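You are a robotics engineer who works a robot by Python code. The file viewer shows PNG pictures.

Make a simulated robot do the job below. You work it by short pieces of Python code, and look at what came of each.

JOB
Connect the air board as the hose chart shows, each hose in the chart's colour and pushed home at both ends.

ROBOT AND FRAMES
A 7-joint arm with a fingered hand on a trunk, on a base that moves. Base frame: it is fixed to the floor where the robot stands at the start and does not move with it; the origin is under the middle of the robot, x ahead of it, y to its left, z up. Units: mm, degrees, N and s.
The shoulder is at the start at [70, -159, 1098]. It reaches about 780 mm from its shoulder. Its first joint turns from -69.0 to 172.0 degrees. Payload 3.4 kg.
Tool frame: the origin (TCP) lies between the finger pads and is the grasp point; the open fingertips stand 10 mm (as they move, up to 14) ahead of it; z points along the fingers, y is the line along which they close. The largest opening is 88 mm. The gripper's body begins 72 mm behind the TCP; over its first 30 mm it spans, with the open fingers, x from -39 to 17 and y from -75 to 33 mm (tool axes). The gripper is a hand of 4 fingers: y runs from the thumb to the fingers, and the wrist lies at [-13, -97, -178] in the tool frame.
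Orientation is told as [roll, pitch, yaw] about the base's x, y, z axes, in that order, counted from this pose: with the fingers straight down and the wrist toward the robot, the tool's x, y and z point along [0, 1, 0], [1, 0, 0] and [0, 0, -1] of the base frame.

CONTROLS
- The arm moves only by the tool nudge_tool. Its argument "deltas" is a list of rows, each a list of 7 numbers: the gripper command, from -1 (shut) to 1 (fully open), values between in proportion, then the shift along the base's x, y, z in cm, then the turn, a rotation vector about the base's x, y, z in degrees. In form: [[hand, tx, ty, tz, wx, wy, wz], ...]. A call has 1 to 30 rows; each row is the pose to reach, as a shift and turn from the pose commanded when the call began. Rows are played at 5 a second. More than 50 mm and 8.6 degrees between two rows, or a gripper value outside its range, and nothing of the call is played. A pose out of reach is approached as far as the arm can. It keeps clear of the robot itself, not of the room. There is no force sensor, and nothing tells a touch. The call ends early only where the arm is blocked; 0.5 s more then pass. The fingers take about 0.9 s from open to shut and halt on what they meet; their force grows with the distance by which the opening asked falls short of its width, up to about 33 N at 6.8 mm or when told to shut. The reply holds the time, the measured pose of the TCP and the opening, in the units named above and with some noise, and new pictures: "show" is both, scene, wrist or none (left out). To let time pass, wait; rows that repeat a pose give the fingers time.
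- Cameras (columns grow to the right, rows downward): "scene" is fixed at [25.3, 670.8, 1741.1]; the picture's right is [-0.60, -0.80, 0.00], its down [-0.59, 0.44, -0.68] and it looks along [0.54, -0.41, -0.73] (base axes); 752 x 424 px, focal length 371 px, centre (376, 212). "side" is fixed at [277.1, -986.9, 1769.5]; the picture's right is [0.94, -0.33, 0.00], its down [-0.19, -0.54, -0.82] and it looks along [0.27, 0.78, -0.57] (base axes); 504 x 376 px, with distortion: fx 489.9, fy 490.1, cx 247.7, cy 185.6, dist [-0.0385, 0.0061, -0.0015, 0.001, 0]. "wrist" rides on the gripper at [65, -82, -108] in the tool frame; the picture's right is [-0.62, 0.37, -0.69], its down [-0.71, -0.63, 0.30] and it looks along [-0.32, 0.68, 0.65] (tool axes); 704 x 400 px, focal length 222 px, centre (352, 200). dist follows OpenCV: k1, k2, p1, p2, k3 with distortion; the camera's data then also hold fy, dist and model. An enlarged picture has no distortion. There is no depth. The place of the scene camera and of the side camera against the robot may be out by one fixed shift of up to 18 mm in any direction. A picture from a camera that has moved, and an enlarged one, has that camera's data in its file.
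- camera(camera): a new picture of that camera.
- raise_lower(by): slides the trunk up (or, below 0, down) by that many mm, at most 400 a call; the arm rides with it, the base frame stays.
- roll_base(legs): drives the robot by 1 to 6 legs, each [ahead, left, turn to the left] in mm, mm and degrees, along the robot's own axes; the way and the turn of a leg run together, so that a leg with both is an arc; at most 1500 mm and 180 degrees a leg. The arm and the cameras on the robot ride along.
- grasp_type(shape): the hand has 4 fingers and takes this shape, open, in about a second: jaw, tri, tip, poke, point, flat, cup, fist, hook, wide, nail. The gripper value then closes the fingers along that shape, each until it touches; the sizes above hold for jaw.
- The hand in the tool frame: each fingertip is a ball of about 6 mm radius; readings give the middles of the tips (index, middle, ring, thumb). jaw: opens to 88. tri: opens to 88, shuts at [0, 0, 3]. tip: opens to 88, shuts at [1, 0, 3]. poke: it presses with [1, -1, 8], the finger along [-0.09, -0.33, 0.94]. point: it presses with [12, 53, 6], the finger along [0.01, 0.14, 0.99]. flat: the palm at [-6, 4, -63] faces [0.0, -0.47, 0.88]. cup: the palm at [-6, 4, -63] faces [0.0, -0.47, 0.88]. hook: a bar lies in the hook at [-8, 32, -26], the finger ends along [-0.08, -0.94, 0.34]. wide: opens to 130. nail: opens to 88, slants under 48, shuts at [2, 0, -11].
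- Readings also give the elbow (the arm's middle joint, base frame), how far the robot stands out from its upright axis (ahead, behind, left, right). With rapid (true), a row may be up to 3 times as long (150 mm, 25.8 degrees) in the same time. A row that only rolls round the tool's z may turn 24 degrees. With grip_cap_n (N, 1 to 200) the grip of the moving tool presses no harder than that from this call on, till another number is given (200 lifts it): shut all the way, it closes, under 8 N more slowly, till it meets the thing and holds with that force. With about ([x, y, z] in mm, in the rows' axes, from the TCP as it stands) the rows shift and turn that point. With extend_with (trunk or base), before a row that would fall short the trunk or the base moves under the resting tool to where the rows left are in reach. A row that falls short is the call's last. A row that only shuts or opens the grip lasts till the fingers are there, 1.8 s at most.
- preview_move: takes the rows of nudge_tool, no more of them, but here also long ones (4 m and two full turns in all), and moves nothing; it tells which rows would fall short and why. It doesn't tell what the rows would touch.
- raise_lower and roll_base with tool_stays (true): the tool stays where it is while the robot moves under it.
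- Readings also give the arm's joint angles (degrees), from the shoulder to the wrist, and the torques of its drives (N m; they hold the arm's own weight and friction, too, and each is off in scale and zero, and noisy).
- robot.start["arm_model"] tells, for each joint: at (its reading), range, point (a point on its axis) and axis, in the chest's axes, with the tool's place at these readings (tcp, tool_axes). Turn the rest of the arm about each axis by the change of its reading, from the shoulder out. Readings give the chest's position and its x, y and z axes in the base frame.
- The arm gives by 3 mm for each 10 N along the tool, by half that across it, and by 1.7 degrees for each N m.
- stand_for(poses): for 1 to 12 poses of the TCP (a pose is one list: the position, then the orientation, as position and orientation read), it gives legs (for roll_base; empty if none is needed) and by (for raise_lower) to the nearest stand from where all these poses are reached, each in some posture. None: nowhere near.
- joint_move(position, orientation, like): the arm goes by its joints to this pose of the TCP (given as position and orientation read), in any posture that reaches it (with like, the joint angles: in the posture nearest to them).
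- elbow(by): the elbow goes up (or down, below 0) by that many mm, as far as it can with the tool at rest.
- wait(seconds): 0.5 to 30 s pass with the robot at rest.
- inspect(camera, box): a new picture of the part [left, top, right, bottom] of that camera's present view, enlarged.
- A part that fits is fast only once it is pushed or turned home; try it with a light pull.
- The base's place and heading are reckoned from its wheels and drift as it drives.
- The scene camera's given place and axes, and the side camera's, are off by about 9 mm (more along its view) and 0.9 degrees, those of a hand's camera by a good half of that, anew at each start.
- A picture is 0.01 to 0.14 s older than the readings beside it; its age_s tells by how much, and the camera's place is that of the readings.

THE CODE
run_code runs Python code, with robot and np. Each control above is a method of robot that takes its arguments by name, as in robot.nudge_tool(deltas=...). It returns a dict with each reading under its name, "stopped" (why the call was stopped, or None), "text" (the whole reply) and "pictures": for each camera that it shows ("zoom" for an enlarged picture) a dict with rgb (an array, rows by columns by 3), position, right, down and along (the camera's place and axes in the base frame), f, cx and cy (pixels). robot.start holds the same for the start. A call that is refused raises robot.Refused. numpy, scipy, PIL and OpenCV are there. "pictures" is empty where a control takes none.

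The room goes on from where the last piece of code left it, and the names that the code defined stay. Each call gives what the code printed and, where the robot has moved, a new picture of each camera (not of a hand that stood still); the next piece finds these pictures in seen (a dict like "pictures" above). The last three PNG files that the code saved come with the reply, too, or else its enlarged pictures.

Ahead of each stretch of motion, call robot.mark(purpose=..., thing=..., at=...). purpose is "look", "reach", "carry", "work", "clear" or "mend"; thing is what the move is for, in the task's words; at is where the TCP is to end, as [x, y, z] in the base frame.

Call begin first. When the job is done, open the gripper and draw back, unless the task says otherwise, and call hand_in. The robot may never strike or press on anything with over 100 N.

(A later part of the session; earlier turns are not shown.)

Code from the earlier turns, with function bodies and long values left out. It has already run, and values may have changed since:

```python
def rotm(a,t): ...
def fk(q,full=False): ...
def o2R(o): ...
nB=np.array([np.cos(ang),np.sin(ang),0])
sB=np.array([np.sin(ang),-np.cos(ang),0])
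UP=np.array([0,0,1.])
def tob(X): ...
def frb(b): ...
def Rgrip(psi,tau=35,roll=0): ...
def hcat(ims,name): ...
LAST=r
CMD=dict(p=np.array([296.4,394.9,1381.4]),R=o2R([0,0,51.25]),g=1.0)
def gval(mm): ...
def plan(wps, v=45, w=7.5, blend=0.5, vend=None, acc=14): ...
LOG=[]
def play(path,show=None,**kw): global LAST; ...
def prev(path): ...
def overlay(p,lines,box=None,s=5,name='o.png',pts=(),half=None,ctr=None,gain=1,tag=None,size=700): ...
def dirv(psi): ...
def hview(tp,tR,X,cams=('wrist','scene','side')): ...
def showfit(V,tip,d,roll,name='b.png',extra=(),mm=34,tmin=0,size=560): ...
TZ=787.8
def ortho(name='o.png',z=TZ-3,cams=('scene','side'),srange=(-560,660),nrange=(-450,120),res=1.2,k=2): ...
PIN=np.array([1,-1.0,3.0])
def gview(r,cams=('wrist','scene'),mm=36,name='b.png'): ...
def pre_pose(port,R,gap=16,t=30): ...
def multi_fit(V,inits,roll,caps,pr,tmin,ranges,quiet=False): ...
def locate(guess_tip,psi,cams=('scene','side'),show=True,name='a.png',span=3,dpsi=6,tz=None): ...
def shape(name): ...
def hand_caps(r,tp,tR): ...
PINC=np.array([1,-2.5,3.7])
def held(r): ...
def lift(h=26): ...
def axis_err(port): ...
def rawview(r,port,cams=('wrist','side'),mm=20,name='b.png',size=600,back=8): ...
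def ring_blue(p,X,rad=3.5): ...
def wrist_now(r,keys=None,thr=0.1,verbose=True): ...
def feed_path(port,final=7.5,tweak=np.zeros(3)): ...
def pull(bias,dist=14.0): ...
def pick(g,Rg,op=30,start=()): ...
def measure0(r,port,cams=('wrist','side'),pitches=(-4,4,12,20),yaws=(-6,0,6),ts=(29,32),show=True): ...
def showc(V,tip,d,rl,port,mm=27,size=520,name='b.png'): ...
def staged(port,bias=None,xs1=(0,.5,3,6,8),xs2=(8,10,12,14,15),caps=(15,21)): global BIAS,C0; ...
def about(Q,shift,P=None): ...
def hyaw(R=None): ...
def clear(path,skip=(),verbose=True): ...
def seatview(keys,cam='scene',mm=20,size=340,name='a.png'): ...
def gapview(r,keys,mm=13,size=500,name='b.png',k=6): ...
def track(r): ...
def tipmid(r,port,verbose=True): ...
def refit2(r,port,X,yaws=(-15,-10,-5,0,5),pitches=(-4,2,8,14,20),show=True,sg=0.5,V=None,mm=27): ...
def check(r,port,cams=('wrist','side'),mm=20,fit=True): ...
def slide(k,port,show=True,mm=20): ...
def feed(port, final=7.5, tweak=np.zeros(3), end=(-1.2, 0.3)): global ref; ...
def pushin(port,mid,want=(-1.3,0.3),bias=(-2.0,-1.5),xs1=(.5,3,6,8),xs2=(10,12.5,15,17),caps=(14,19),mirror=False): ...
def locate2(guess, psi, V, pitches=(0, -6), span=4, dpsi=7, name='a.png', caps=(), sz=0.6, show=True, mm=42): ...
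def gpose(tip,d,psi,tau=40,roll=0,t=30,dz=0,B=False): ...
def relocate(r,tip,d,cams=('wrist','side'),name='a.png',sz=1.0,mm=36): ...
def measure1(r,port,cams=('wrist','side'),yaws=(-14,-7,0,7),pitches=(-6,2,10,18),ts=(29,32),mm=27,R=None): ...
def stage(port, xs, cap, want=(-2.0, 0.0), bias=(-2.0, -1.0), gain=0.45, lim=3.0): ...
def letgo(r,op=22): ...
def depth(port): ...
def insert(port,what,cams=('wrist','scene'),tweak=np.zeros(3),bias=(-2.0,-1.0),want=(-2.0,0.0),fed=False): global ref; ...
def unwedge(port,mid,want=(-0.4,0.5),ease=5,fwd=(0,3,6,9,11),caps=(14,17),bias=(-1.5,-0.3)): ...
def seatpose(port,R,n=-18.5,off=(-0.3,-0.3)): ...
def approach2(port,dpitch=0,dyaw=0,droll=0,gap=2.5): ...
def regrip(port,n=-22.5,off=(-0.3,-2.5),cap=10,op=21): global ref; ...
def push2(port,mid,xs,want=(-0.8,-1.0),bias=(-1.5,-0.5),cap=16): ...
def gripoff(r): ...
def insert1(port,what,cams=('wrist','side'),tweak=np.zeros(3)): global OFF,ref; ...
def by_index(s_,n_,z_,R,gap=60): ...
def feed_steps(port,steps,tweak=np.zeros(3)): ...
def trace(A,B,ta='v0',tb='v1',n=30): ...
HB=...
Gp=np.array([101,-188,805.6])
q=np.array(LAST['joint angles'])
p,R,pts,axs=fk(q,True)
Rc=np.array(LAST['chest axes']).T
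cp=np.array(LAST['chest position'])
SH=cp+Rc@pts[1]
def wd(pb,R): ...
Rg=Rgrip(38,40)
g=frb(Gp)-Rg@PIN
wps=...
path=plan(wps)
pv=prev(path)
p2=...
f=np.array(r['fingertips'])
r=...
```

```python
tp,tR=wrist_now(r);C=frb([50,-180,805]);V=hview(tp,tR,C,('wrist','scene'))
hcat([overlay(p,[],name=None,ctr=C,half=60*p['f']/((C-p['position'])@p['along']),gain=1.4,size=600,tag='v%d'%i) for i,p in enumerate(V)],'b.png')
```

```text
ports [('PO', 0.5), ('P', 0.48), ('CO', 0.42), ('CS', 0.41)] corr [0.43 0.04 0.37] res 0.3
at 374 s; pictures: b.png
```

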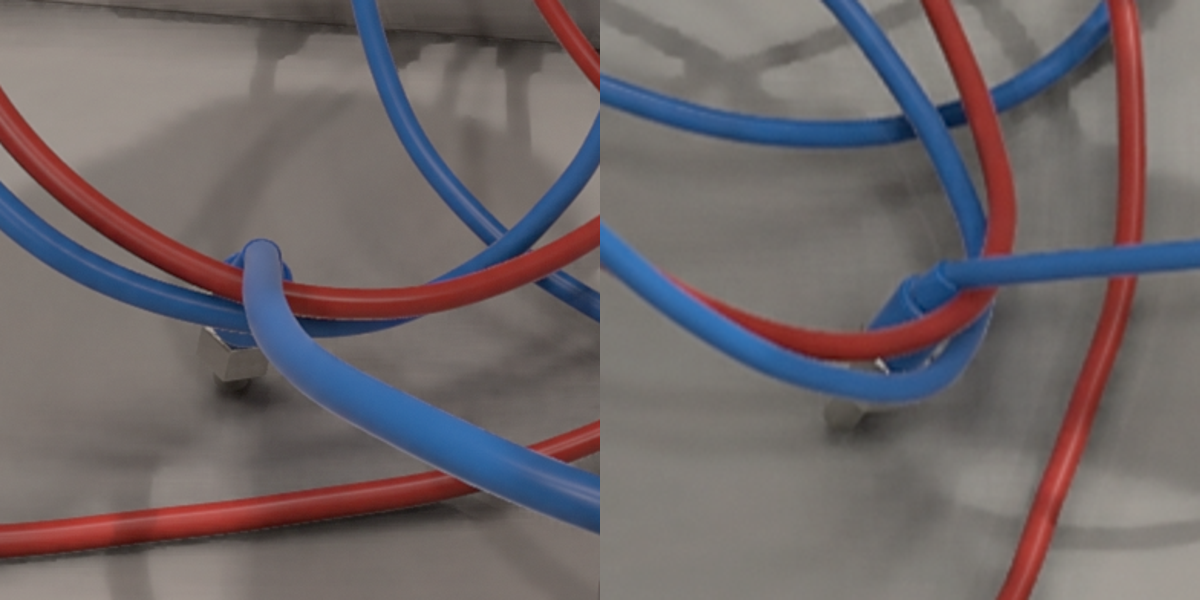

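```python
path=plan([(frb([165,-322,885]),Rgrip(78,52,-22),-1),(frb([215,-340,875]),Rgrip(92,52,-18),-1)],v=16,w=5);pv=prev(path)
if 'every row' in pv['text']:
    r=play(path);print(r['fingertips'])
    tp,tR=wrist_now(r);C=frb([80,-240,805]);V=hview(tp,tR,C,('wrist','scene'))
    hcat([overlay(p,[],name=None,ctr=C,half=90*p['f']/((C-p['position'])@p['along']),gain=1.4,size=600,tag='v%d'%i) for i,p in enumerate(V)],'b.png')
```

```text
9 rows; every row is in reach
fingertips at the last pose, as now bent (base frame): [[635.0, -30.0, 875.0], [643.0, -79.0, 898.0], [651.0, -90.0, 889.0], [624.0, -37.0, 870.0]]
t 376.9 tcp [ 215.52 -341.53  875.1 ] err [ 0.52 -1.53  0.1 ] [ 0.07  0.27 -0.08] gap 0.0 q [ 94  63 -31 113 -86 103  35] elbow [ 310. -321. 1190.] chest z 1207.8
[[1.4, 5.8, 4.8], [-6.2, -2.2, -50.0], [-21.9, -2.9, -55.1], [0.4, -8.5, 3.4]]
ports [('PO', 0.48), ('CO', 0.45), ('CS', 0.47), ('DO', 0.52), ('P', 0.42)] corr [-0.59  0.31 -0.25] res 0.4
at 378 s; pictures: scene, wrist, side, b.png
```

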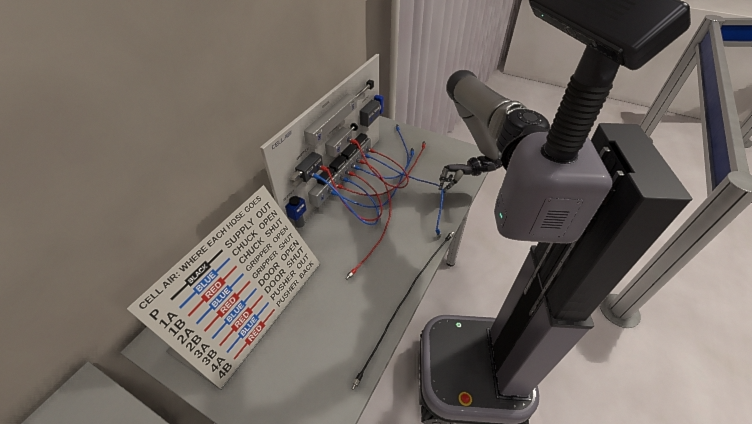

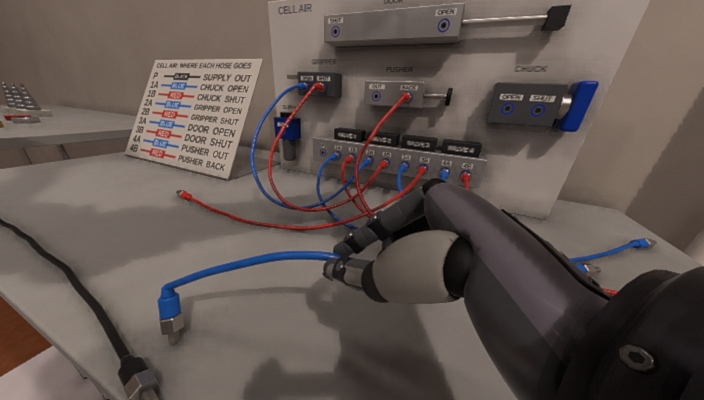

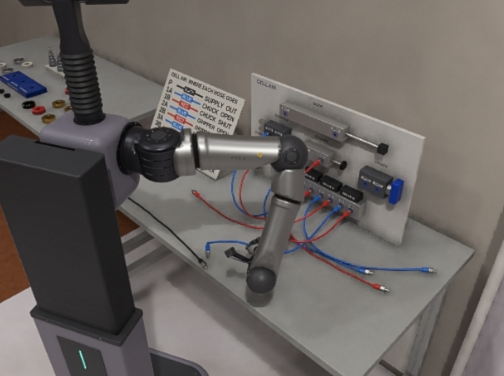

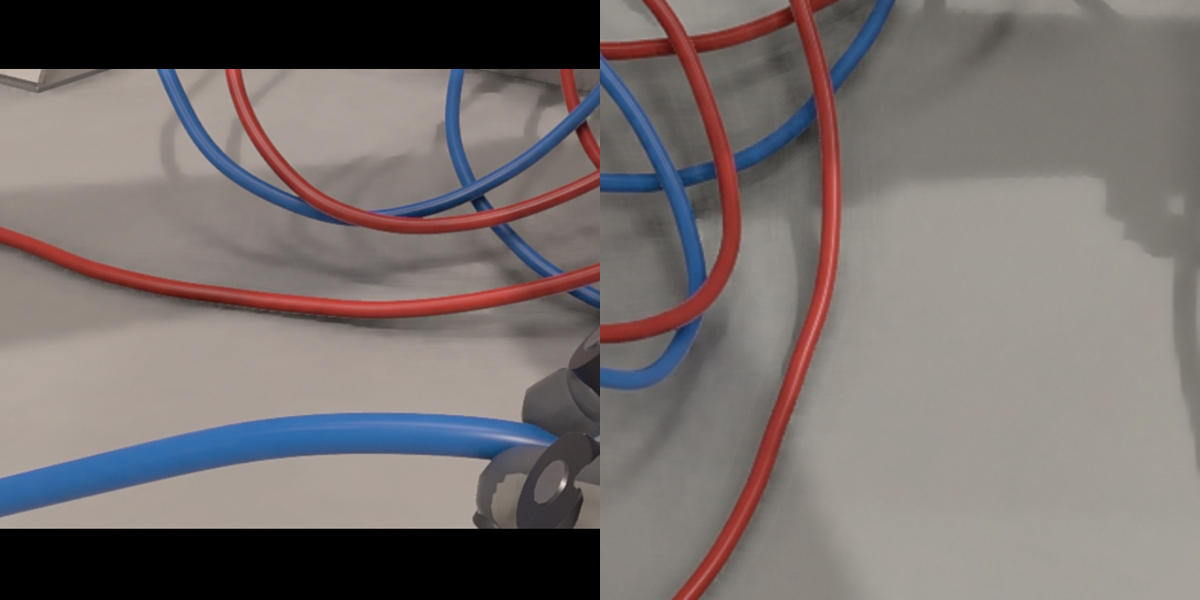

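```python
ortho(srange=(-500,400),nrange=(-480,-100),res=0.85)
```

```text
at 378 s; pictures: o.png
```

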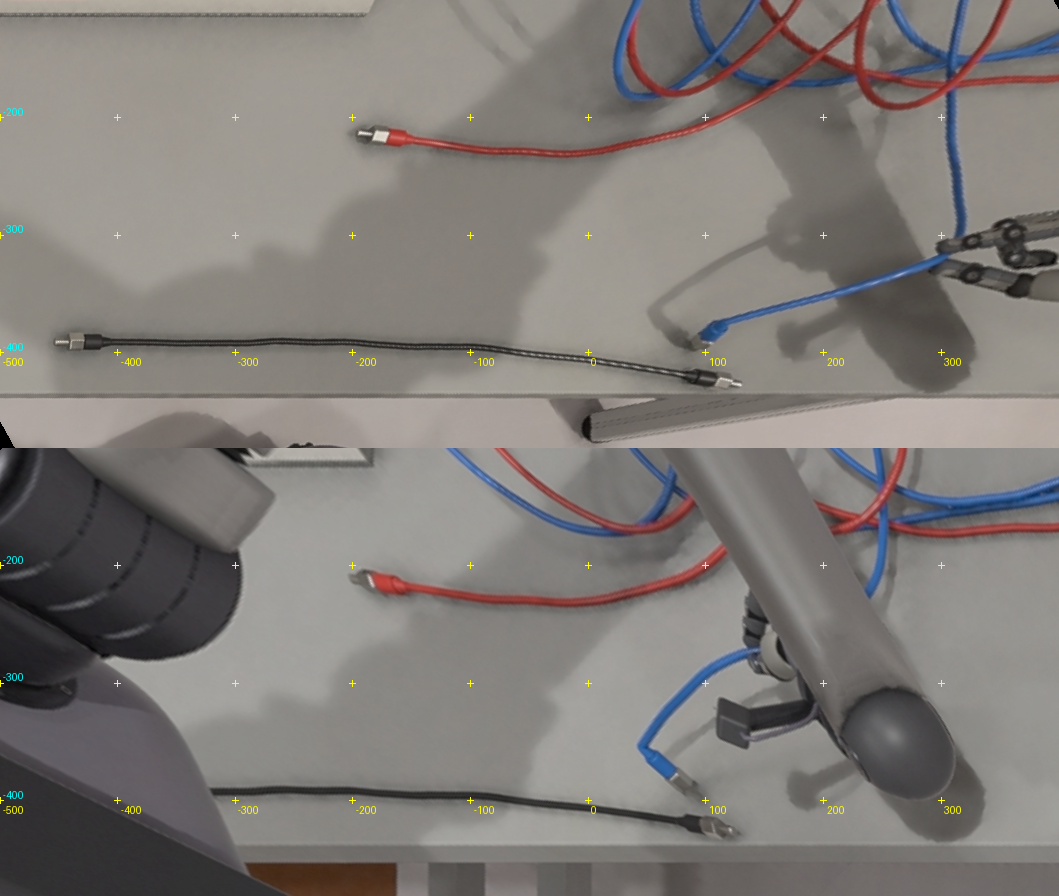

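```python
wp=[(frb([208,-325,897]),Rgrip(90,52,-18),-1,12),(frb([192,-275,897]),Rgrip(86,52,-18),-1,14)]
path=plan(wp,w=5);pv=prev(path)
if 'every row' in pv['text']:
    r=play(path);print(r['fingertips']);ortho(srange=(-300,400),nrange=(-480,-100),res=0.85)
```

```text
9 rows; every row is in reach
fingertips at the last pose, as now bent (base frame): [[684.0, 19.0, 897.0], [687.0, -31.0, 920.0], [693.0, -43.0, 911.0], [672.0, 13.0, 892.0]]
t 379.8 tcp [ 192.39 -275.38  896.2 ] err [ 0.39 -0.38 -0.8 ] [-0.    0.    0.06] gap 0.0 q [106  58 -33 116 -76  96  39] elbow [ 296. -307. 1234.] chest z 1219.7
[[1.4, 5.8, 4.8], [-6.2, -2.2, -50.0], [-21.9, -2.9, -55.1], [0.4, -8.5, 3.4]]
at 380 s; pictures: scene, wrist, side, o.png
```

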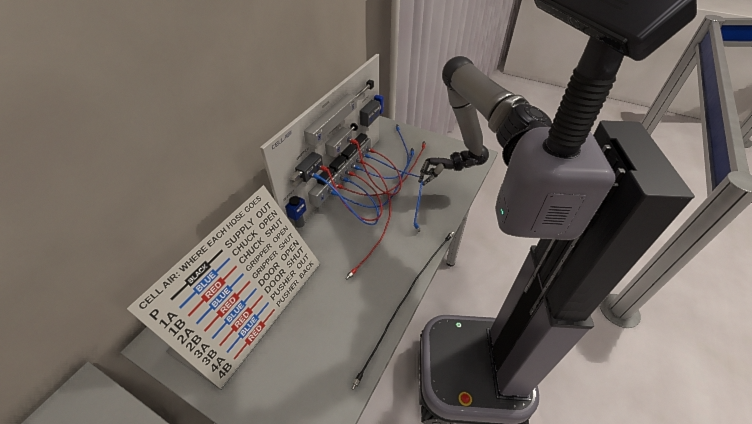

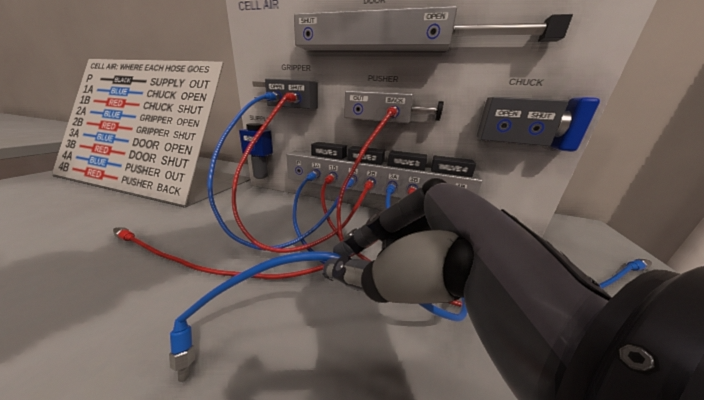

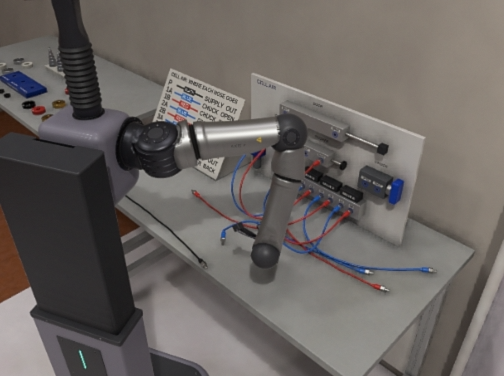

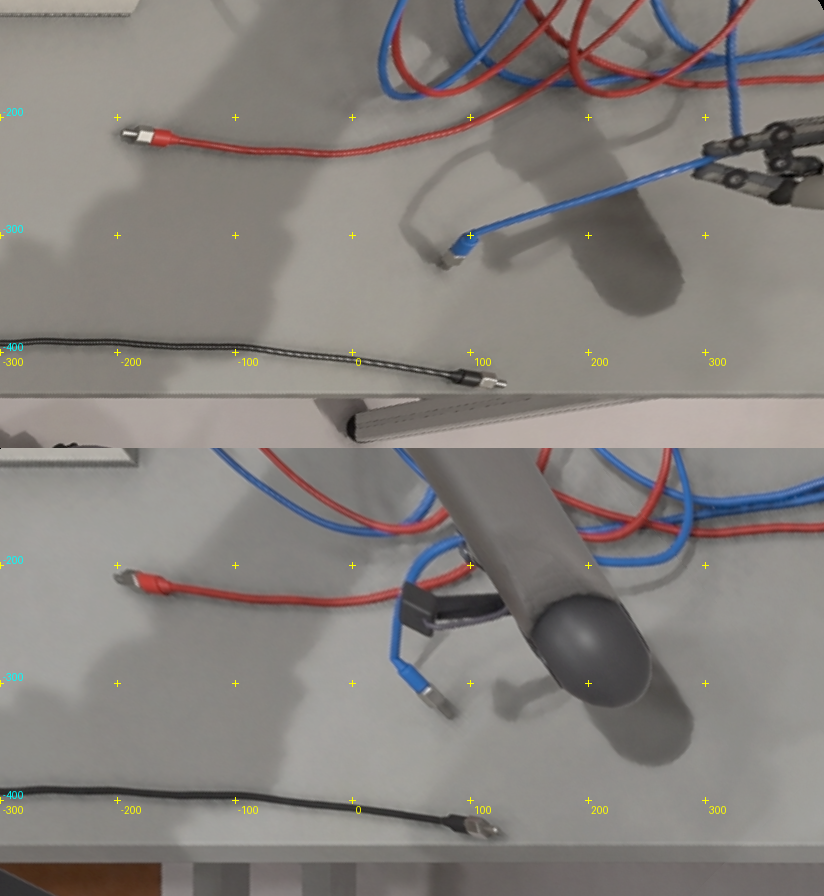

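```python
wp=[(frb([255,-268,890]),Rgrip(84,50,-16),-1,16),(frb([278,-262,845]),Rgrip(82,44,-10),-1,14),(frb([280,-262,802]),Rgrip(82,38,-5),-1,14)]
path=plan(wp,w=5);clear(path);pv=prev(path)
if 'every row' in pv['text']:
    r=play(path);print(r['fingertips']);ortho(srange=(-300,450),nrange=(-480,-100),res=0.85)
```

```text
clear [('table', (np.float64(21.5), 'kn5', 12)), ('plug4B', (np.float64(181.7), 'ix', 11)), ('plug4A', (np.float64(184.0), 'ix', 11)), ('plug3B', (np.float64(193.8), 'ix', 11))]
13 rows; every row is in reach
fingertips at the last pose, as now bent (base frame): [[735.0, -55.0, 799.0], [736.0, -96.0, 836.0], [740.0, -111.0, 831.0], [722.0, -60.0, 798.0]]
t 383.6 tcp [ 279.5  -261.76  802.1 ] err [-0.5   0.24  0.1 ] [ 0.03 -0.1   0.06] gap 0.0 q [ 94  63 -23  99 -69  76  49] elbow [ 308. -320. 1202.] chest z 1219.7
[[1.4, 5.8, 4.8], [-6.2, -2.2, -50.0], [-21.9, -2.9, -55.1], [0.4, -8.5, 3.4]]
at 384 s; pictures: scene, wrist, side, o.png
```

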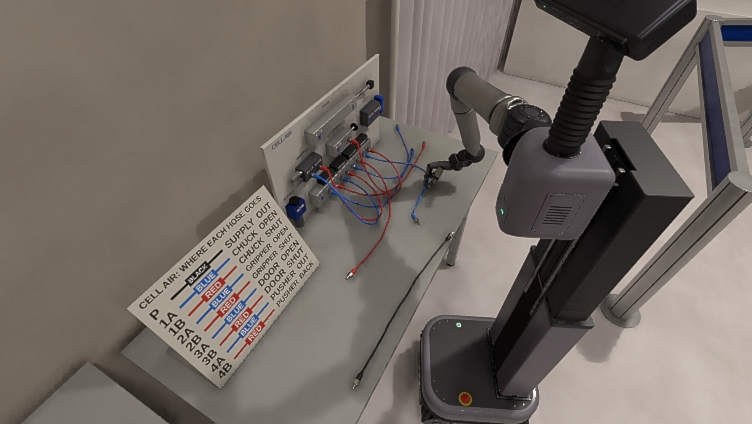

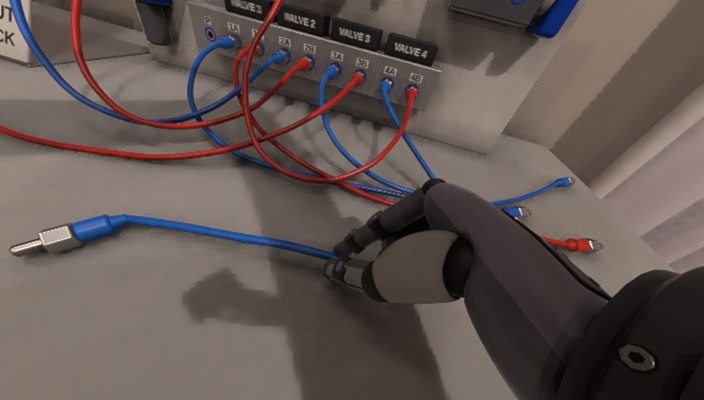

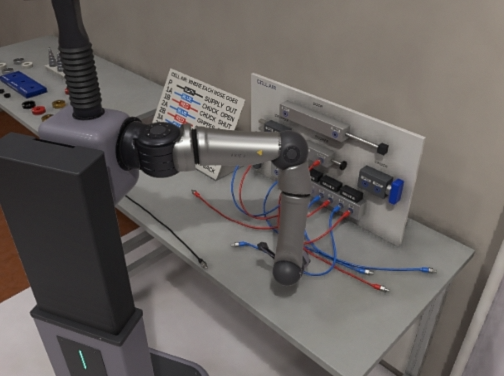

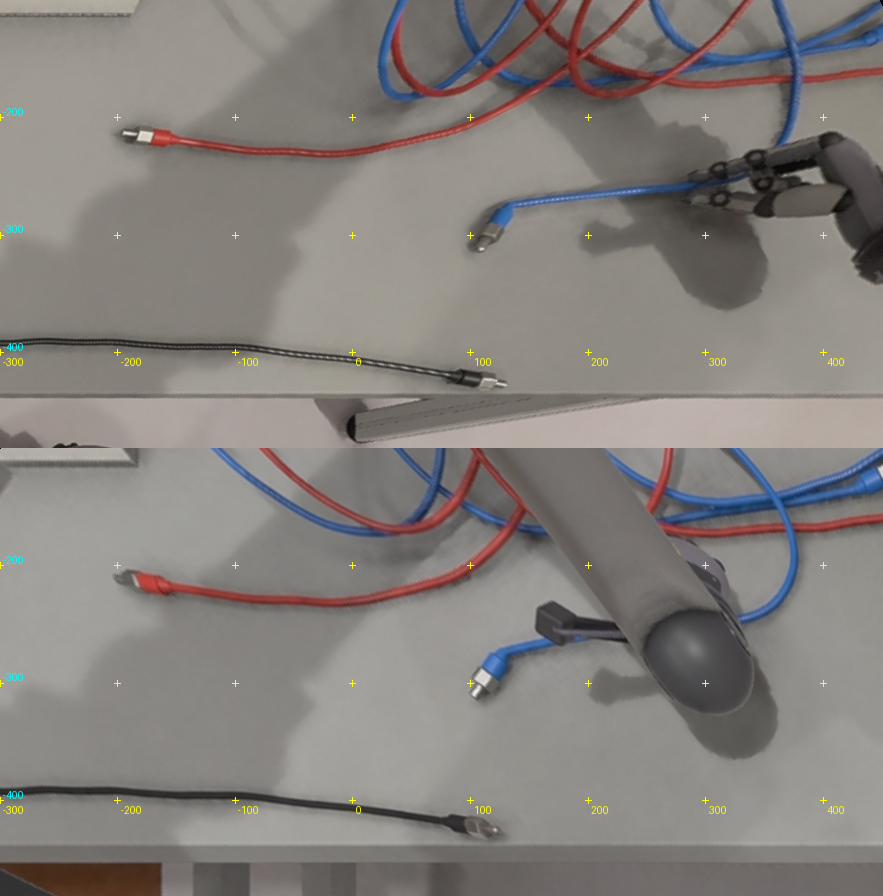

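```python
r=play(plan([(frb([285,-304,797]),Rgrip(84,36,-3),-1,14)],w=5))
r=play(plan([(CMD['p'],CMD['R'],gval(20)),(frb([262,-312,845]),Rgrip(86,36,-2),gval(28),18)],w=5));ortho(srange=(-300,450),nrange=(-480,-100),res=0.85)
```

```text
t 385.2 tcp [ 283.17 -304.21  796.2 ] err [-1.83 -0.21 -0.8 ] [ 0.16 -0.15 -0.13] gap 0.0 q [ 91  64 -25 102 -71  78  45] elbow [ 315. -324. 1197.] chest z 1219.7
t 387.5 tcp [ 262.13 -313.72  844.6 ] err [ 0.13 -1.72 -0.4 ] [-0.17  0.15 -0.24] gap 26.8 q [102  54 -40 115 -69  84  44] elbow [ 280. -296. 1230.] chest z 1219.7
at 387 s; pictures: scene, wrist, side, o.png
```

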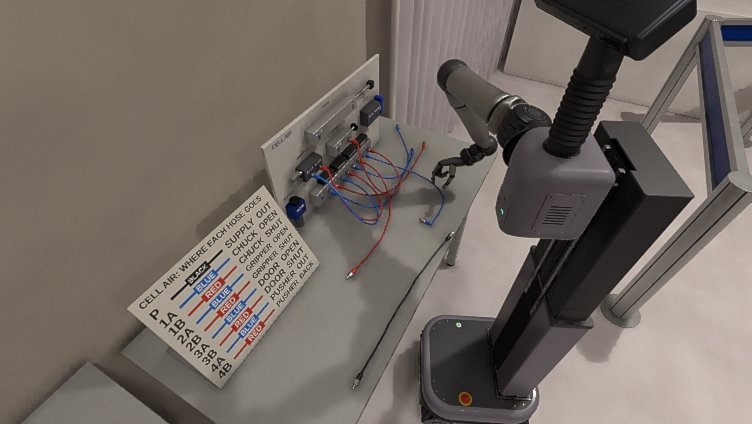

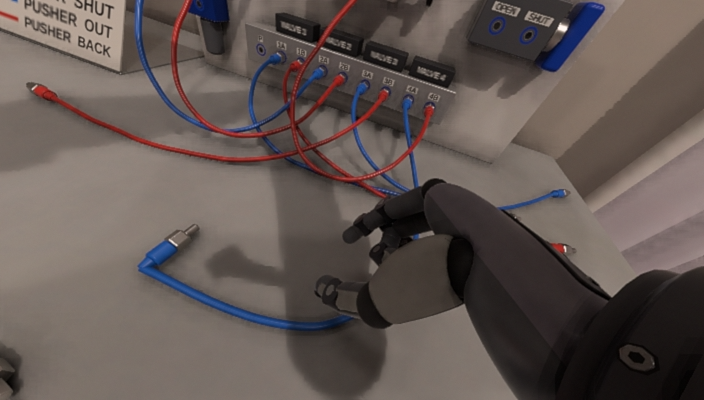

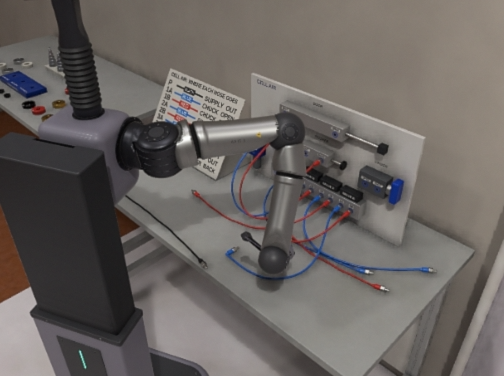

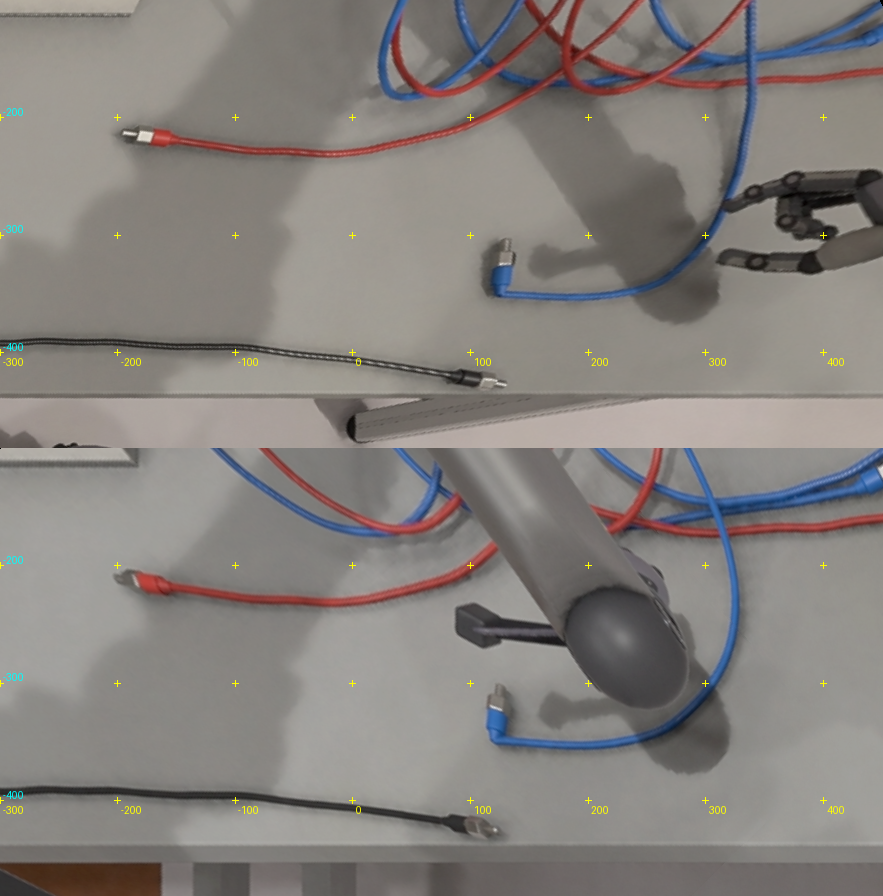

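```python
import inspect as _i
tip,d=locate(frb([127,-302,TZ]),-4)
print(tob(tip),d@nB,d@sB)
```

```text
plug tip [ 127.7  -303.5   787.52] yaw -6.8 pitch 0.7 roll 2 inliers [64, 68] of [69, 71]
plug tip [ 127.75 -303.4   787.46] yaw -7.0 pitch 0.6 roll 2 inliers [64, 66] of [73, 70]
[ 127.7  -303.5   787.52] 0.9927922677167905 0.11922645748309293
at 387 s; pictures: a.png
```

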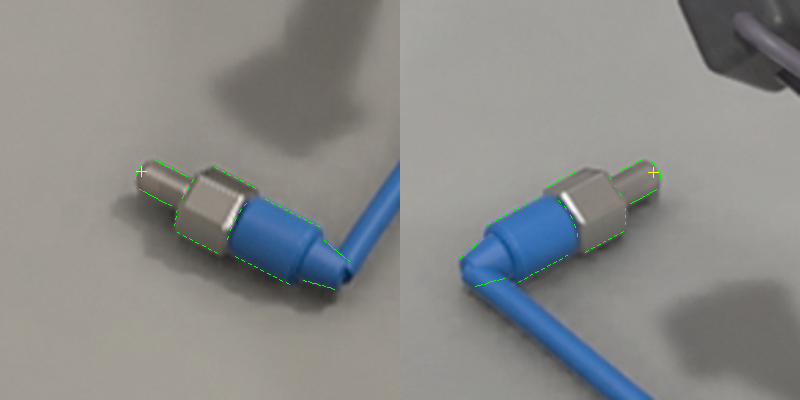

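```python
tipB,dB=tip.copy(),d.copy()
ortho(srange=(-300,660),res=1.0)
for tau in (33,35,37,40):
  for roll in (0,-4,-8):
    g,Rg=gpose(tipB,dB,-7,tau,roll,32.5,-1.8)
    print(tau,roll,tob(g),round(wd(tob(g),Rg)),round(wd(tob(g)+[0,0,28],Rg)))
print(SH,tob(SH),LAST['chest position'])
```

```text
33 0 [ 124.52 -338.34  787.3 ] 294 271
33 -4 [ 124.38 -338.32  787.36] 305 281
33 -8 [ 124.24 -338.31  787.42] 316 292
35 0 [ 124.51 -338.41  787.21] 297 273
35 -4 [ 124.38 -338.39  787.27] 307 283
35 -8 [ 124.24 -338.37  787.33] 317 294
37 0 [ 124.5  -338.47  787.12] 299 275
37 -4 [ 124.38 -338.45  787.18] 309 285
37 -8 [ 124.25 -338.44  787.24] 319 296
40 0 [ 124.49 -338.56  786.98] 303 279
40 -4 [ 124.38 -338.55  787.05] 313 289
40 -8 [ 124.25 -338.53  787.1 ] 323 299
[ 422.59  -44.41 1182.34] [ 130.35 -530.99 1182.34] [253.2, -0.0, 1219.7]
at 387 s; pictures: o.png
```

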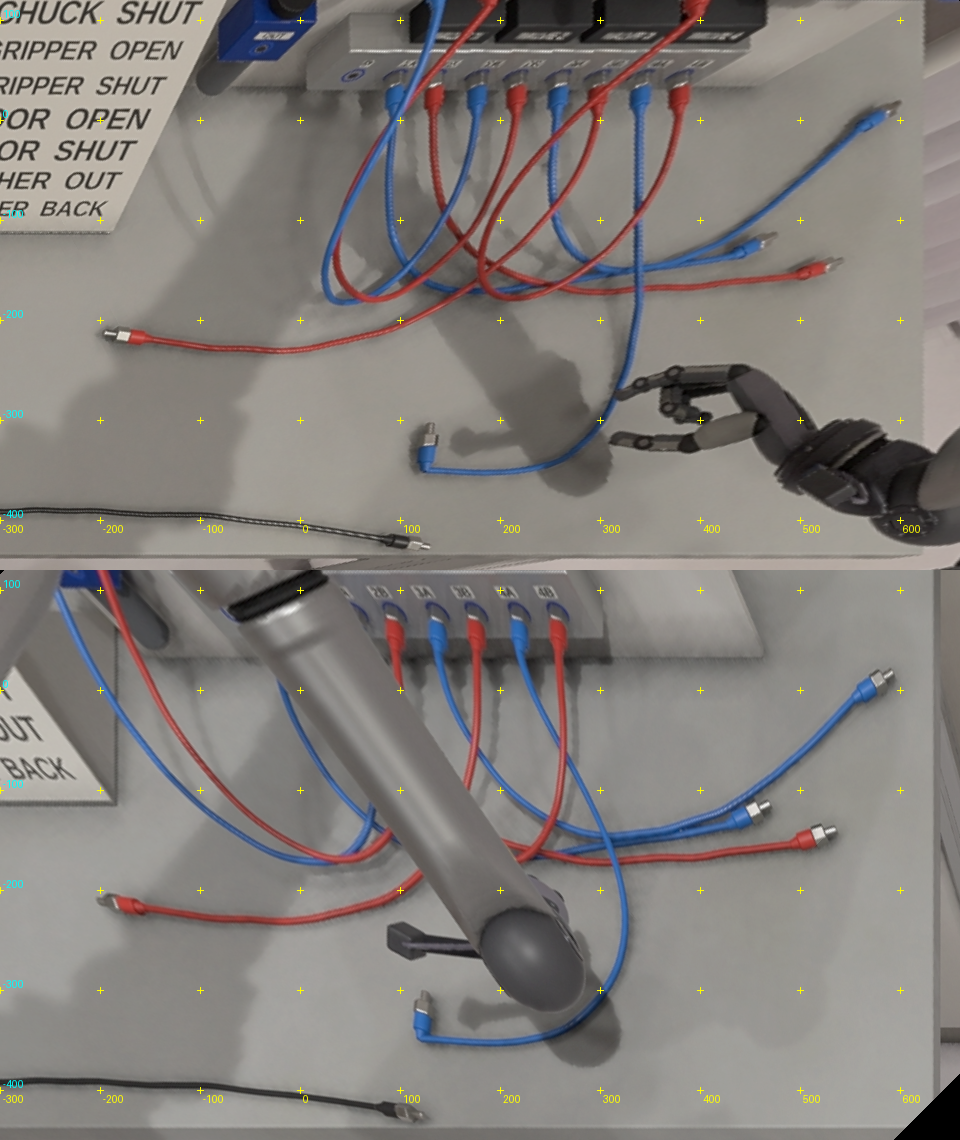

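```python
g,Rg=gpose(tipB,dB,-7,35,-2,32.5,-2.0)
st=[(g+42*UP+10*sB,Rg,gval(26),45)]
path=plan(st+[(g+12*UP,Rg,gval(26),20),(g-0.5*UP,Rg,gval(26),10)]);clear(path);prev(path)
print(PIN,PINC,TZ)
```

```text
clear [('table', (np.float64(7.7), 'kn5', 17)), ('plug4A', (np.float64(230.3), 'ix', 0)), ('plug4B', (np.float64(231.0), 'kn4', 0)), ('plug3B', (np.float64(234.8), 'ix', 0))]
18 rows; every row is in reach
fingertips at the last pose, as now bent (base frame): [[601.0, 27.0, 784.0], [564.0, 40.0, 814.0], [549.0, 38.0, 811.0], [587.0, 66.0, 783.0]]
[ 1. -1.  3.] [ 1.  -2.5  3.7] 787.8
at 387 s; pictures: scene, wrist, side
```

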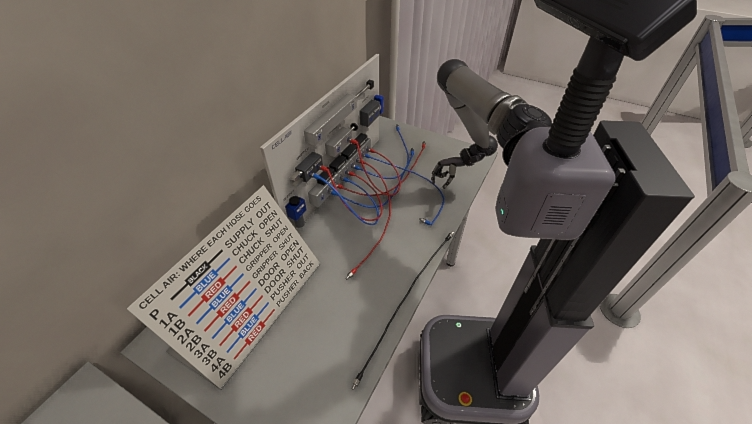

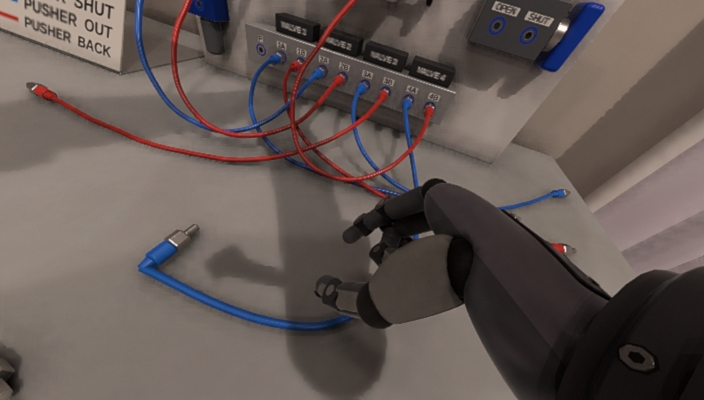

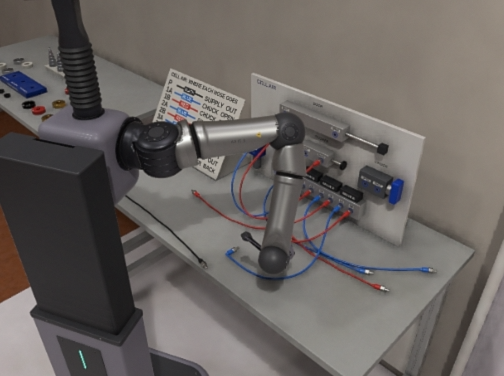

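```python
print(LAST['fingertips'],LAST['finger_gap'])
for c,r_ in LOG:
    pb=tob(c['p'])
    if pb[2]<792:
        R_=o2R(r_['orientation']);f=np.array(r_['position'])+np.array(r_['fingertips'])@R_.T
        print(round(r_['clock']),np.round(pb,1),'g',round(c['g'],2),'err z %.1f'%(r_['position'][2]-c['p'][2]),'tips z',np.round(f[[0,3],2],1),r_['fingertips'][0],r_['fingertips'][3])
```

```text
[[-0.7, 20.1, 3.9], [-7.5, -3.2, -39.7], [-20.9, -6.8, -45.8], [-0.2, -20.4, 2.2]] 26.8
16 [-22.4 -34.6 789.2] g -0.23 err z 2.0 tips z [790.8 788.9] [1.2, 22.3, 2.9] [1.4, -22.4, 2.3]
18 [-22.4 -34.6 789.2] g -1.0 err z 1.5 tips z [789.7 790. ] [0.5, 10.0, 2.3] [1.6, -7.8, 1.5]
26 [-21.8 -45.9 789.2] g -0.27 err z 1.7 tips z [788.4 789.6] [0.4, 22.3, 3.7] [0.9, -22.6, 1.9]
27 [-21.8 -45.9 787.7] g -1.0 err z 3.1 tips z [787.2 788.8] [1.8, 8.2, 5.8] [1.2, -13.5, 3.0]
45 [  54.3 -137.9  789.7] g -0.32 err z 0.0 tips z [786.8 787.8] [0.4, 20.7, 4.1] [0.4, -20.7, 3.0]
46 [  54.3 -137.9  789.7] g -1.0 err z -0.2 tips z [786.  787.8] [0.8, 10.4, 5.4] [0.4, -14.7, 2.8]
111 [-91.5 -83.9 790.8] g -0.45 err z 3.5 tips z [798.8 788.9] [7.0, 17.9, 3.5] [1.9, -17.8, 3.4]
112 [-91.5 -83.9 790.8] g -1.0 err z 0.9 tips z [794.3 788.4] [7.3, 8.2, 3.6] [1.4, -11.2, 2.1]
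124 [-89.1 -80.6 788.6] g -0.32 err z 1.5 tips z [786.8 788.7] [0.0, 20.4, 4.5] [1.6, -22.2, 3.3]
124 [-89.1 -80.6 788.6] g -1.0 err z 1.8 tips z [787.5 788.8] [0.7, 10.9, 4.6] [1.0, -13.1, 3.1]
144 [ 183.8 -185.5  788.7] g -0.36 err z 2.3 tips z [789.3 789.2] [-0.1, 20.4, 2.2] [-0.6, -20.5, 1.8]
145 [ 183.8 -185.5  788.7] g -1.0 err z 2.2 tips z [788.9 789.3] [1.8, 12.5, 4.1] [1.3, -14.2, 3.2]
146 [ 183.8 -185.5  789.7] g -1 err z 0.0 tips z [787.  787.8] [1.1, 9.2, 4.4] [1.2, -12.9, 3.4]
166 [  78.7 -222.6  788.9] g -0.36 err z 0.5 tips z [787.3 788.1] [1.2, 20.2, 4.0] [0.6, -19.9, 2.1]
167 [  78.7 -222.6  788.9] g -1.0 err z 0.3 tips z [787.8 788.3] [1.0, 8.7, 2.8] [0.8, -12.3, 1.8]
204 [ 165.  -269.2  788.9] g -0.5 err z 1.0 tips z [787.7 788.4] [0.4, 16.3, 3.3] [0.7, -16.9, 2.6]
206 [ 165.  -269.2  788.9] g -1.0 err z 1.6 tips z [788.9 788.9] [1.2, 11.9, 3.1] [1.0, -11.7, 3.0]
225 [327.7 -72.9 790.9] g -0.36 err z -0.1 tips z [787.1 791. ] [0.4, 20.4, 2.9] [0.4, -19.9, 1.7]
227 [327.7 -72.9 790.9] g -1.0 err z -0.3 tips z [787.9 789.6] [1.0, 9.3, 3.0] [-0.4, -11.8, 2.0]
241 [ 518.3 -281.1  788.4] g -0.36 err z 0.6 tips z [786.1 788. ] [0.2, 20.7, 4.0] [-0.1, -20.1, 1.3]
242 [ 518.3 -281.1  788.4] g -1.0 err z 0.3 tips z [786.5 786.5] [1.2, 10.0, 4.0] [0.8, -12.3, 3.7]
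259 [ 283.5 -351.6  788.4] g -0.36 err z 1.1 tips z [787.4 788.7] [0.9, 18.7, 3.6] [1.5, -20.7, 2.4]
261 [ 283.5 -351.6  788.4] g -1.0 err z 1.7 tips z [787.4 788.9] [0.0, 10.9, 3.7] [1.7, -9.8, 3.0]
288 [-178.1 -363.9  788.4] g -0.52 err z 1.8 tips z [786.8 789.5] [-0.7, 16.1, 3.9] [0.9, -17.3, 1.8]
289 [-178.1 -363.9  788.4] g -1.0 err z 0.5 tips z [788.  788.7] [2.0, 9.4, 2.9] [2.0, -10.3, 2.0]
311 [-308.8 -181.9  788.1] g -0.32 err z 1.7 tips z [787.5 789. ] [0.5, 21.1, 3.4] [1.2, -21.6, 2.2]
312 [-308.8 -181.9  788.1] g -1.0 err z 1.8 tips z [787.5 788.1] [1.0, 8.4, 4.0] [0.4, -12.9, 2.8]
329 [ -28.5 -286.6  787.9] g -0.36 err z 1.0 tips z [786.5 787.1] [-0.4, 18.8, 2.9] [1.6, -19.7, 3.7]
331 [ -28.5 -286.6  787.9] g -1.0 err z 2.5 tips z [787.7 788.6] [0.7, 11.1, 4.2] [0.8, -11.2, 3.0]
351 [-178.7 -293.6  790.6] g 0.36 err z 1.0 tips z [788.5 788.3] [0.1, 36.4, 3.4] [-0.8, -36.6, 3.4]
354 [-130.7 -256.   789.6] g -0.36 err z 0.6 tips z [787.3 789.2] [0.0, 19.5, 3.5] [0.7, -23.2, 1.7]
355 [-128.7 -256.   788.4] g -1 err z 0.7 tips z [788.  788.6] [1.6, 10.0, 2.5] [1.4, -13.6, 1.6]
at 387 s; pictures: none, as the robot has not moved
```

```python
g,Rg=gpose(tipB,dB,-7,35,-2,32.5,-1.3)
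robot.mark(purpose='reach',thing='blue hose, free plug',at=[float(x) for x in g])
r,ok=pick(g,Rg,op=24,start=[(g+42*UP+10*sB,Rg,gval(24),45)])
R_=o2R(r['orientation']);f=np.array(r['position'])+np.array(r['fingertips'])@R_.T;print(ok,tob(f[0]),tob(f[3]))
```

```text
t 391.7 tcp [ 123.56 -340.07  789.5 ] err [-0.89 -1.67  2.26] [0.19 0.07 0.06] gap 24.8 q [ 65  38  45 121  45 107  62] elbow [ 183. -284. 1104.] chest z 1218.5
t 392.9 tcp [ 123.9  -338.45  790.5 ] err [-0.54 -0.06  3.26] [ 0.07 -0.19 -0.13] gap 5.2 q [ 65  38  45 121  45 107  62] elbow [ 183. -284. 1104.] chest z 1218.3
[[1.1, 9.0, 4.6], [-7.7, -2.3, -42.4], [-21.1, -5.7, -48.2], [1.7, -12.3, 3.5]]
True [ 133.38 -336.06  787.69] [ 112.19 -333.55  788.19]
at 393 s; pictures: scene, wrist, side
```

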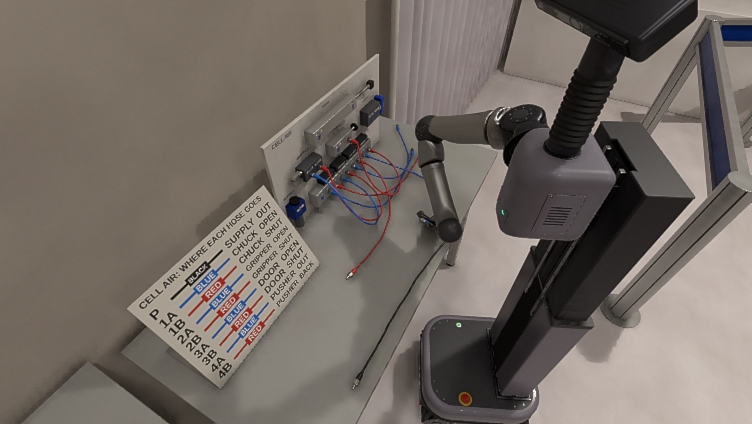

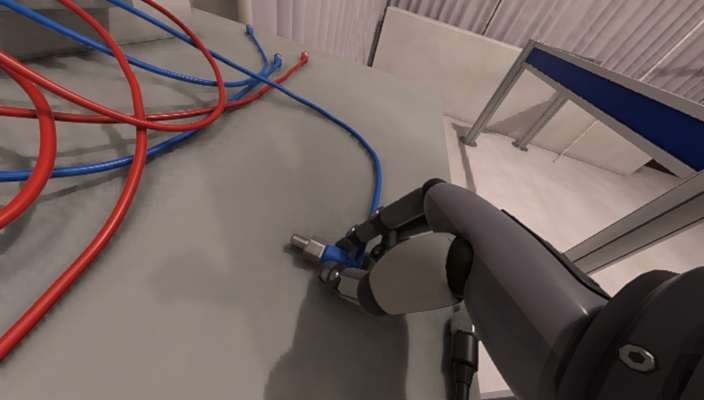

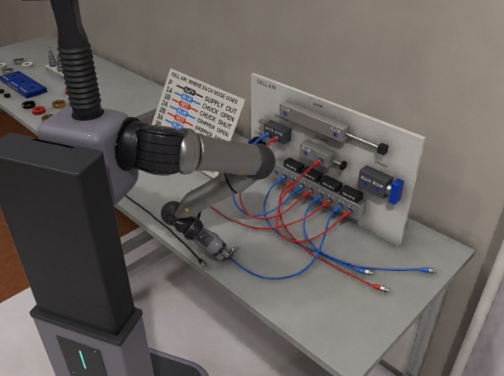

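```python
robot.mark(purpose='carry',thing='blue hose to PUSHER OUT',at=[float(x) for x in pre_pose('PO',Rgrip(0,34,-8),18,32)])
r=lift(30)
def inhand(r,cams=('wrist','scene'),psi=0,mm=30,pitches=(-8,2,12,24,36),yaws=(-10,0,10),ts=(29,33)):
    tp,tR=wrist_now(r);f=np.array(r['fingertips']);m=tp+tR@((f[0]+f[3])/2+[0,0,.5]);y=tR[:,1];d0=dirv(psi);lat=np.cross(d0,UP)
    V=hview(tp,tR,m+14*d0,cams);caps=hand_caps(r,tp,tR)
    def pr(tip,d):
        c=tip+d*((m-tip)@d)-m;return np.array([(c@y)/1.2,(d@y)/0.25,(c@np.cross(d,y))/1.5])
    ini=[(m+t*x,x) for x in [rotm(UP,np.radians(a))@rotm(lat,np.radians(p))@d0 for p in pitches for a in yaws] for t in ts]
    o=multi_fit(V[:1],ini,15,caps,pr,0,(2.4,1.4,.7),quiet=True)
    tip,d,rl=multi_fit(V,[(o[0]+x*o[1],o[1]) for x in(-1.5,0,1.5)],None,caps,pr,0,(1.0,.6,.45))
    c=tip+d*((m-tip)@d)-m;print('axis - tip middle lat,z %.1f %.1f t %.1f'%(c@lat,c[2],(tip-m)@d))
    showfit(V,tip,d,rl,'a.png',size=400,mm=mm);return tip,d
tip,d=inhand(r,cams=('wrist','side'),psi=-7)
```

```text
t 394.2 tcp [ 124.78 -336.66  816.7 ] err [ 0.34  1.74 -0.54] [0.09 0.03 0.06] gap 3.9 q [ 73  37  39 127  51 105  65] elbow [ 172. -271. 1132.] chest z 1218.3
[-0.4, 9.1, 5.9] [0.2, -13.0, 2.4] True
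ports [] corr [0. 0. 0.] res -1.0
plug tip [ 125.13 -301.71  812.16] yaw -4.1 pitch -2.0 roll 7 inliers [66, 23] of [68, 24]
plug tip [ 125.05 -302.54  812.25] yaw -3.9 pitch -1.4 roll 7 inliers [61, 22] of [64, 22]
axis - tip middle lat,z -0.2 0.6 t 33.0
at 394 s; pictures: scene, wrist, side, a.png
```

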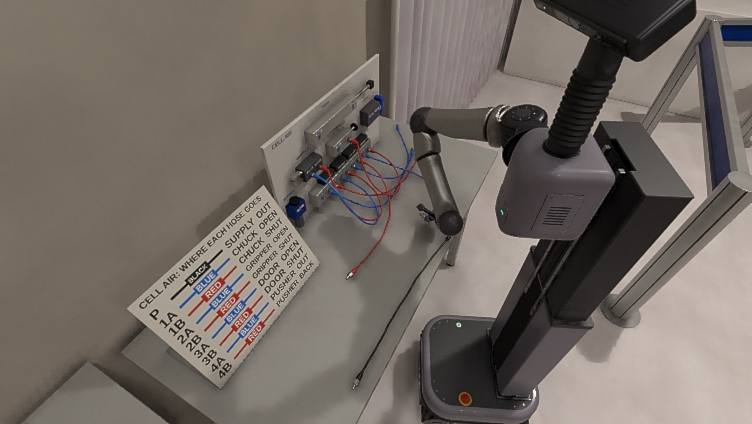

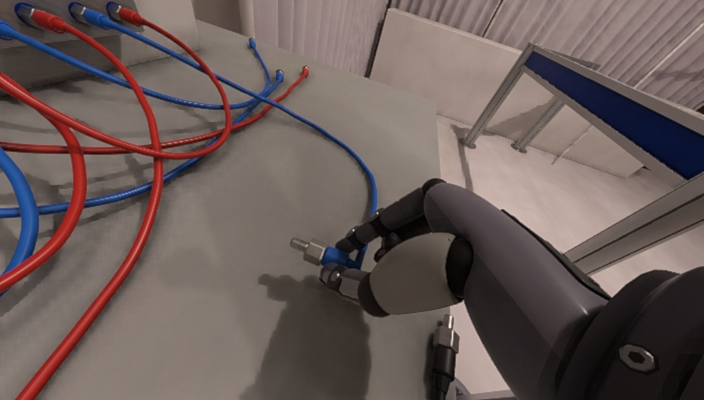

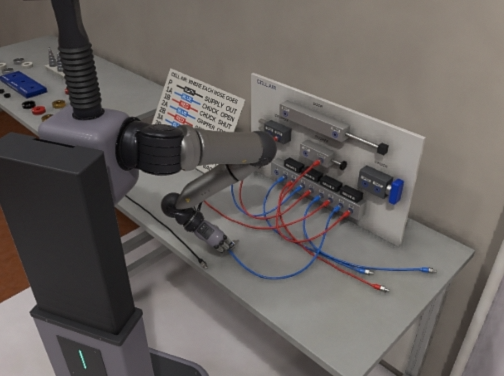

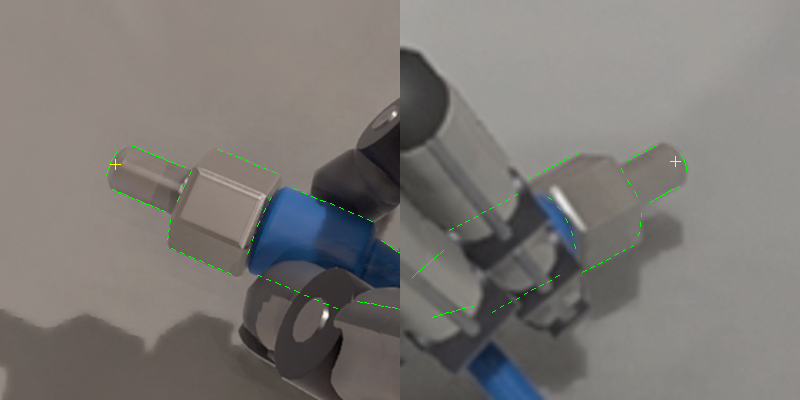

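```python
Rp=Rgrip(0,34,-7);pp=pre_pose('PO',Rp,18,33)
w=[(frb([122,-225,905]),Rgrip(-4,35,-7),-1),(frb([117,-105,972]),Rp,-1),(pp,Rp,-1,18)]
path=plan(w,v=28,w=6.5);print([round(wd(tob(p),R)) for p,R,_ in path]);clear(path);prev(path)
```

```text
[275, 272, 271, 273, 277, 283, 292, 303, 316, 331, 346, 362, 377, 390, 395]
clear [('plugPB', (np.float64(38.3), 'ix', 14)), ('table', (np.float64(43.9), 'kn5', 0)), ('door', (np.float64(47.9), 'cam', 14)), ('push', (np.float64(57.8), 'ix', 14))]
15 rows; every row is in reach
fingertips at the last pose, as now bent (base frame): [[852.0, 169.0, 975.0], [814.0, 168.0, 1012.0], [800.0, 163.0, 1009.0], [842.0, 188.0, 975.0]]
at 394 s; pictures: scene, wrist, side
```

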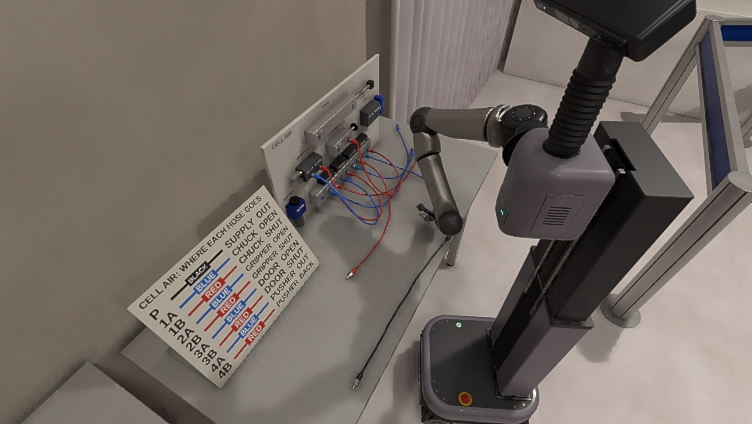

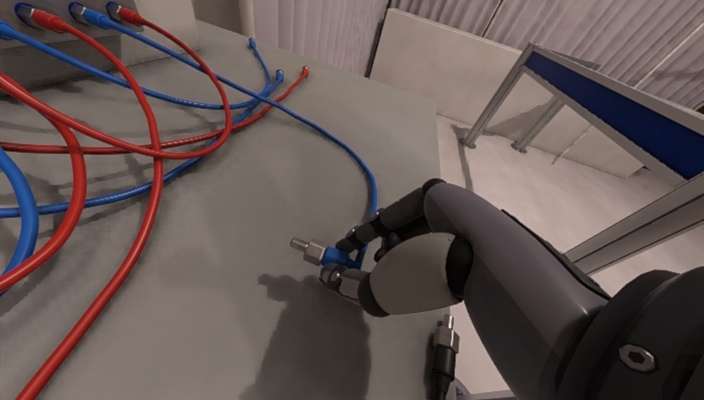

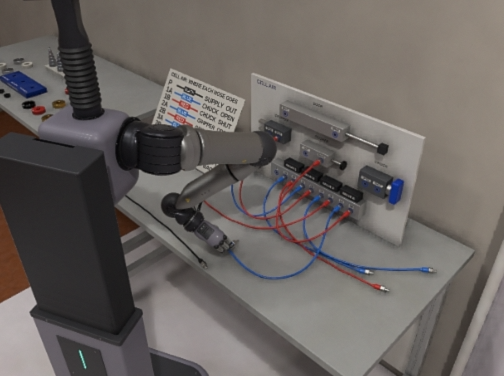

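```python
r=play(path,grip_cap_n=10);print(r['fingertips'][0],r['fingertips'][3],held(r))
measure1(r,'PO',cams=('wrist','side'));o=gripoff(r)
```

```text
t 398.1 tcp [118.52 -54.1  977.8 ] err [-0.58 -0.2  -1.07] [ 0.36 -0.05  0.09] gap 5.7 q [117  42  31 102  64  88   6] elbow [ 204. -275. 1296.] chest z 1220.1
[0.8, 9.1, 4.4] [2.6, -11.8, 2.9] True
ports [('PO', 0.5), ('DO', 0.49), ('CO', 0.14), ('CS', 0.12)] corr [ 0.33 -0.12 -0.13] res 0.3
plug tip [119.82 -18.01 974.56] yaw -5.1 pitch -2.8 roll 56 inliers [57, 6] of [63, 9]
plug tip [120.47 -17.88 973.67] yaw -8.6 pitch -7.4 roll 57 inliers [57, 6] of [60, 7]
t 33.3 off [ 0.59  0.35 -0.82] radial-10.8 [-0.6   0.34 -0.63] tau 34.0 | tip - port (s,n,z) [  2.9  -18.01  -1.52]
axis - fingertip middle (s,z) [-0.81  0.45] t 32.7
at 398 s; pictures: scene, wrist, side, b.png
```

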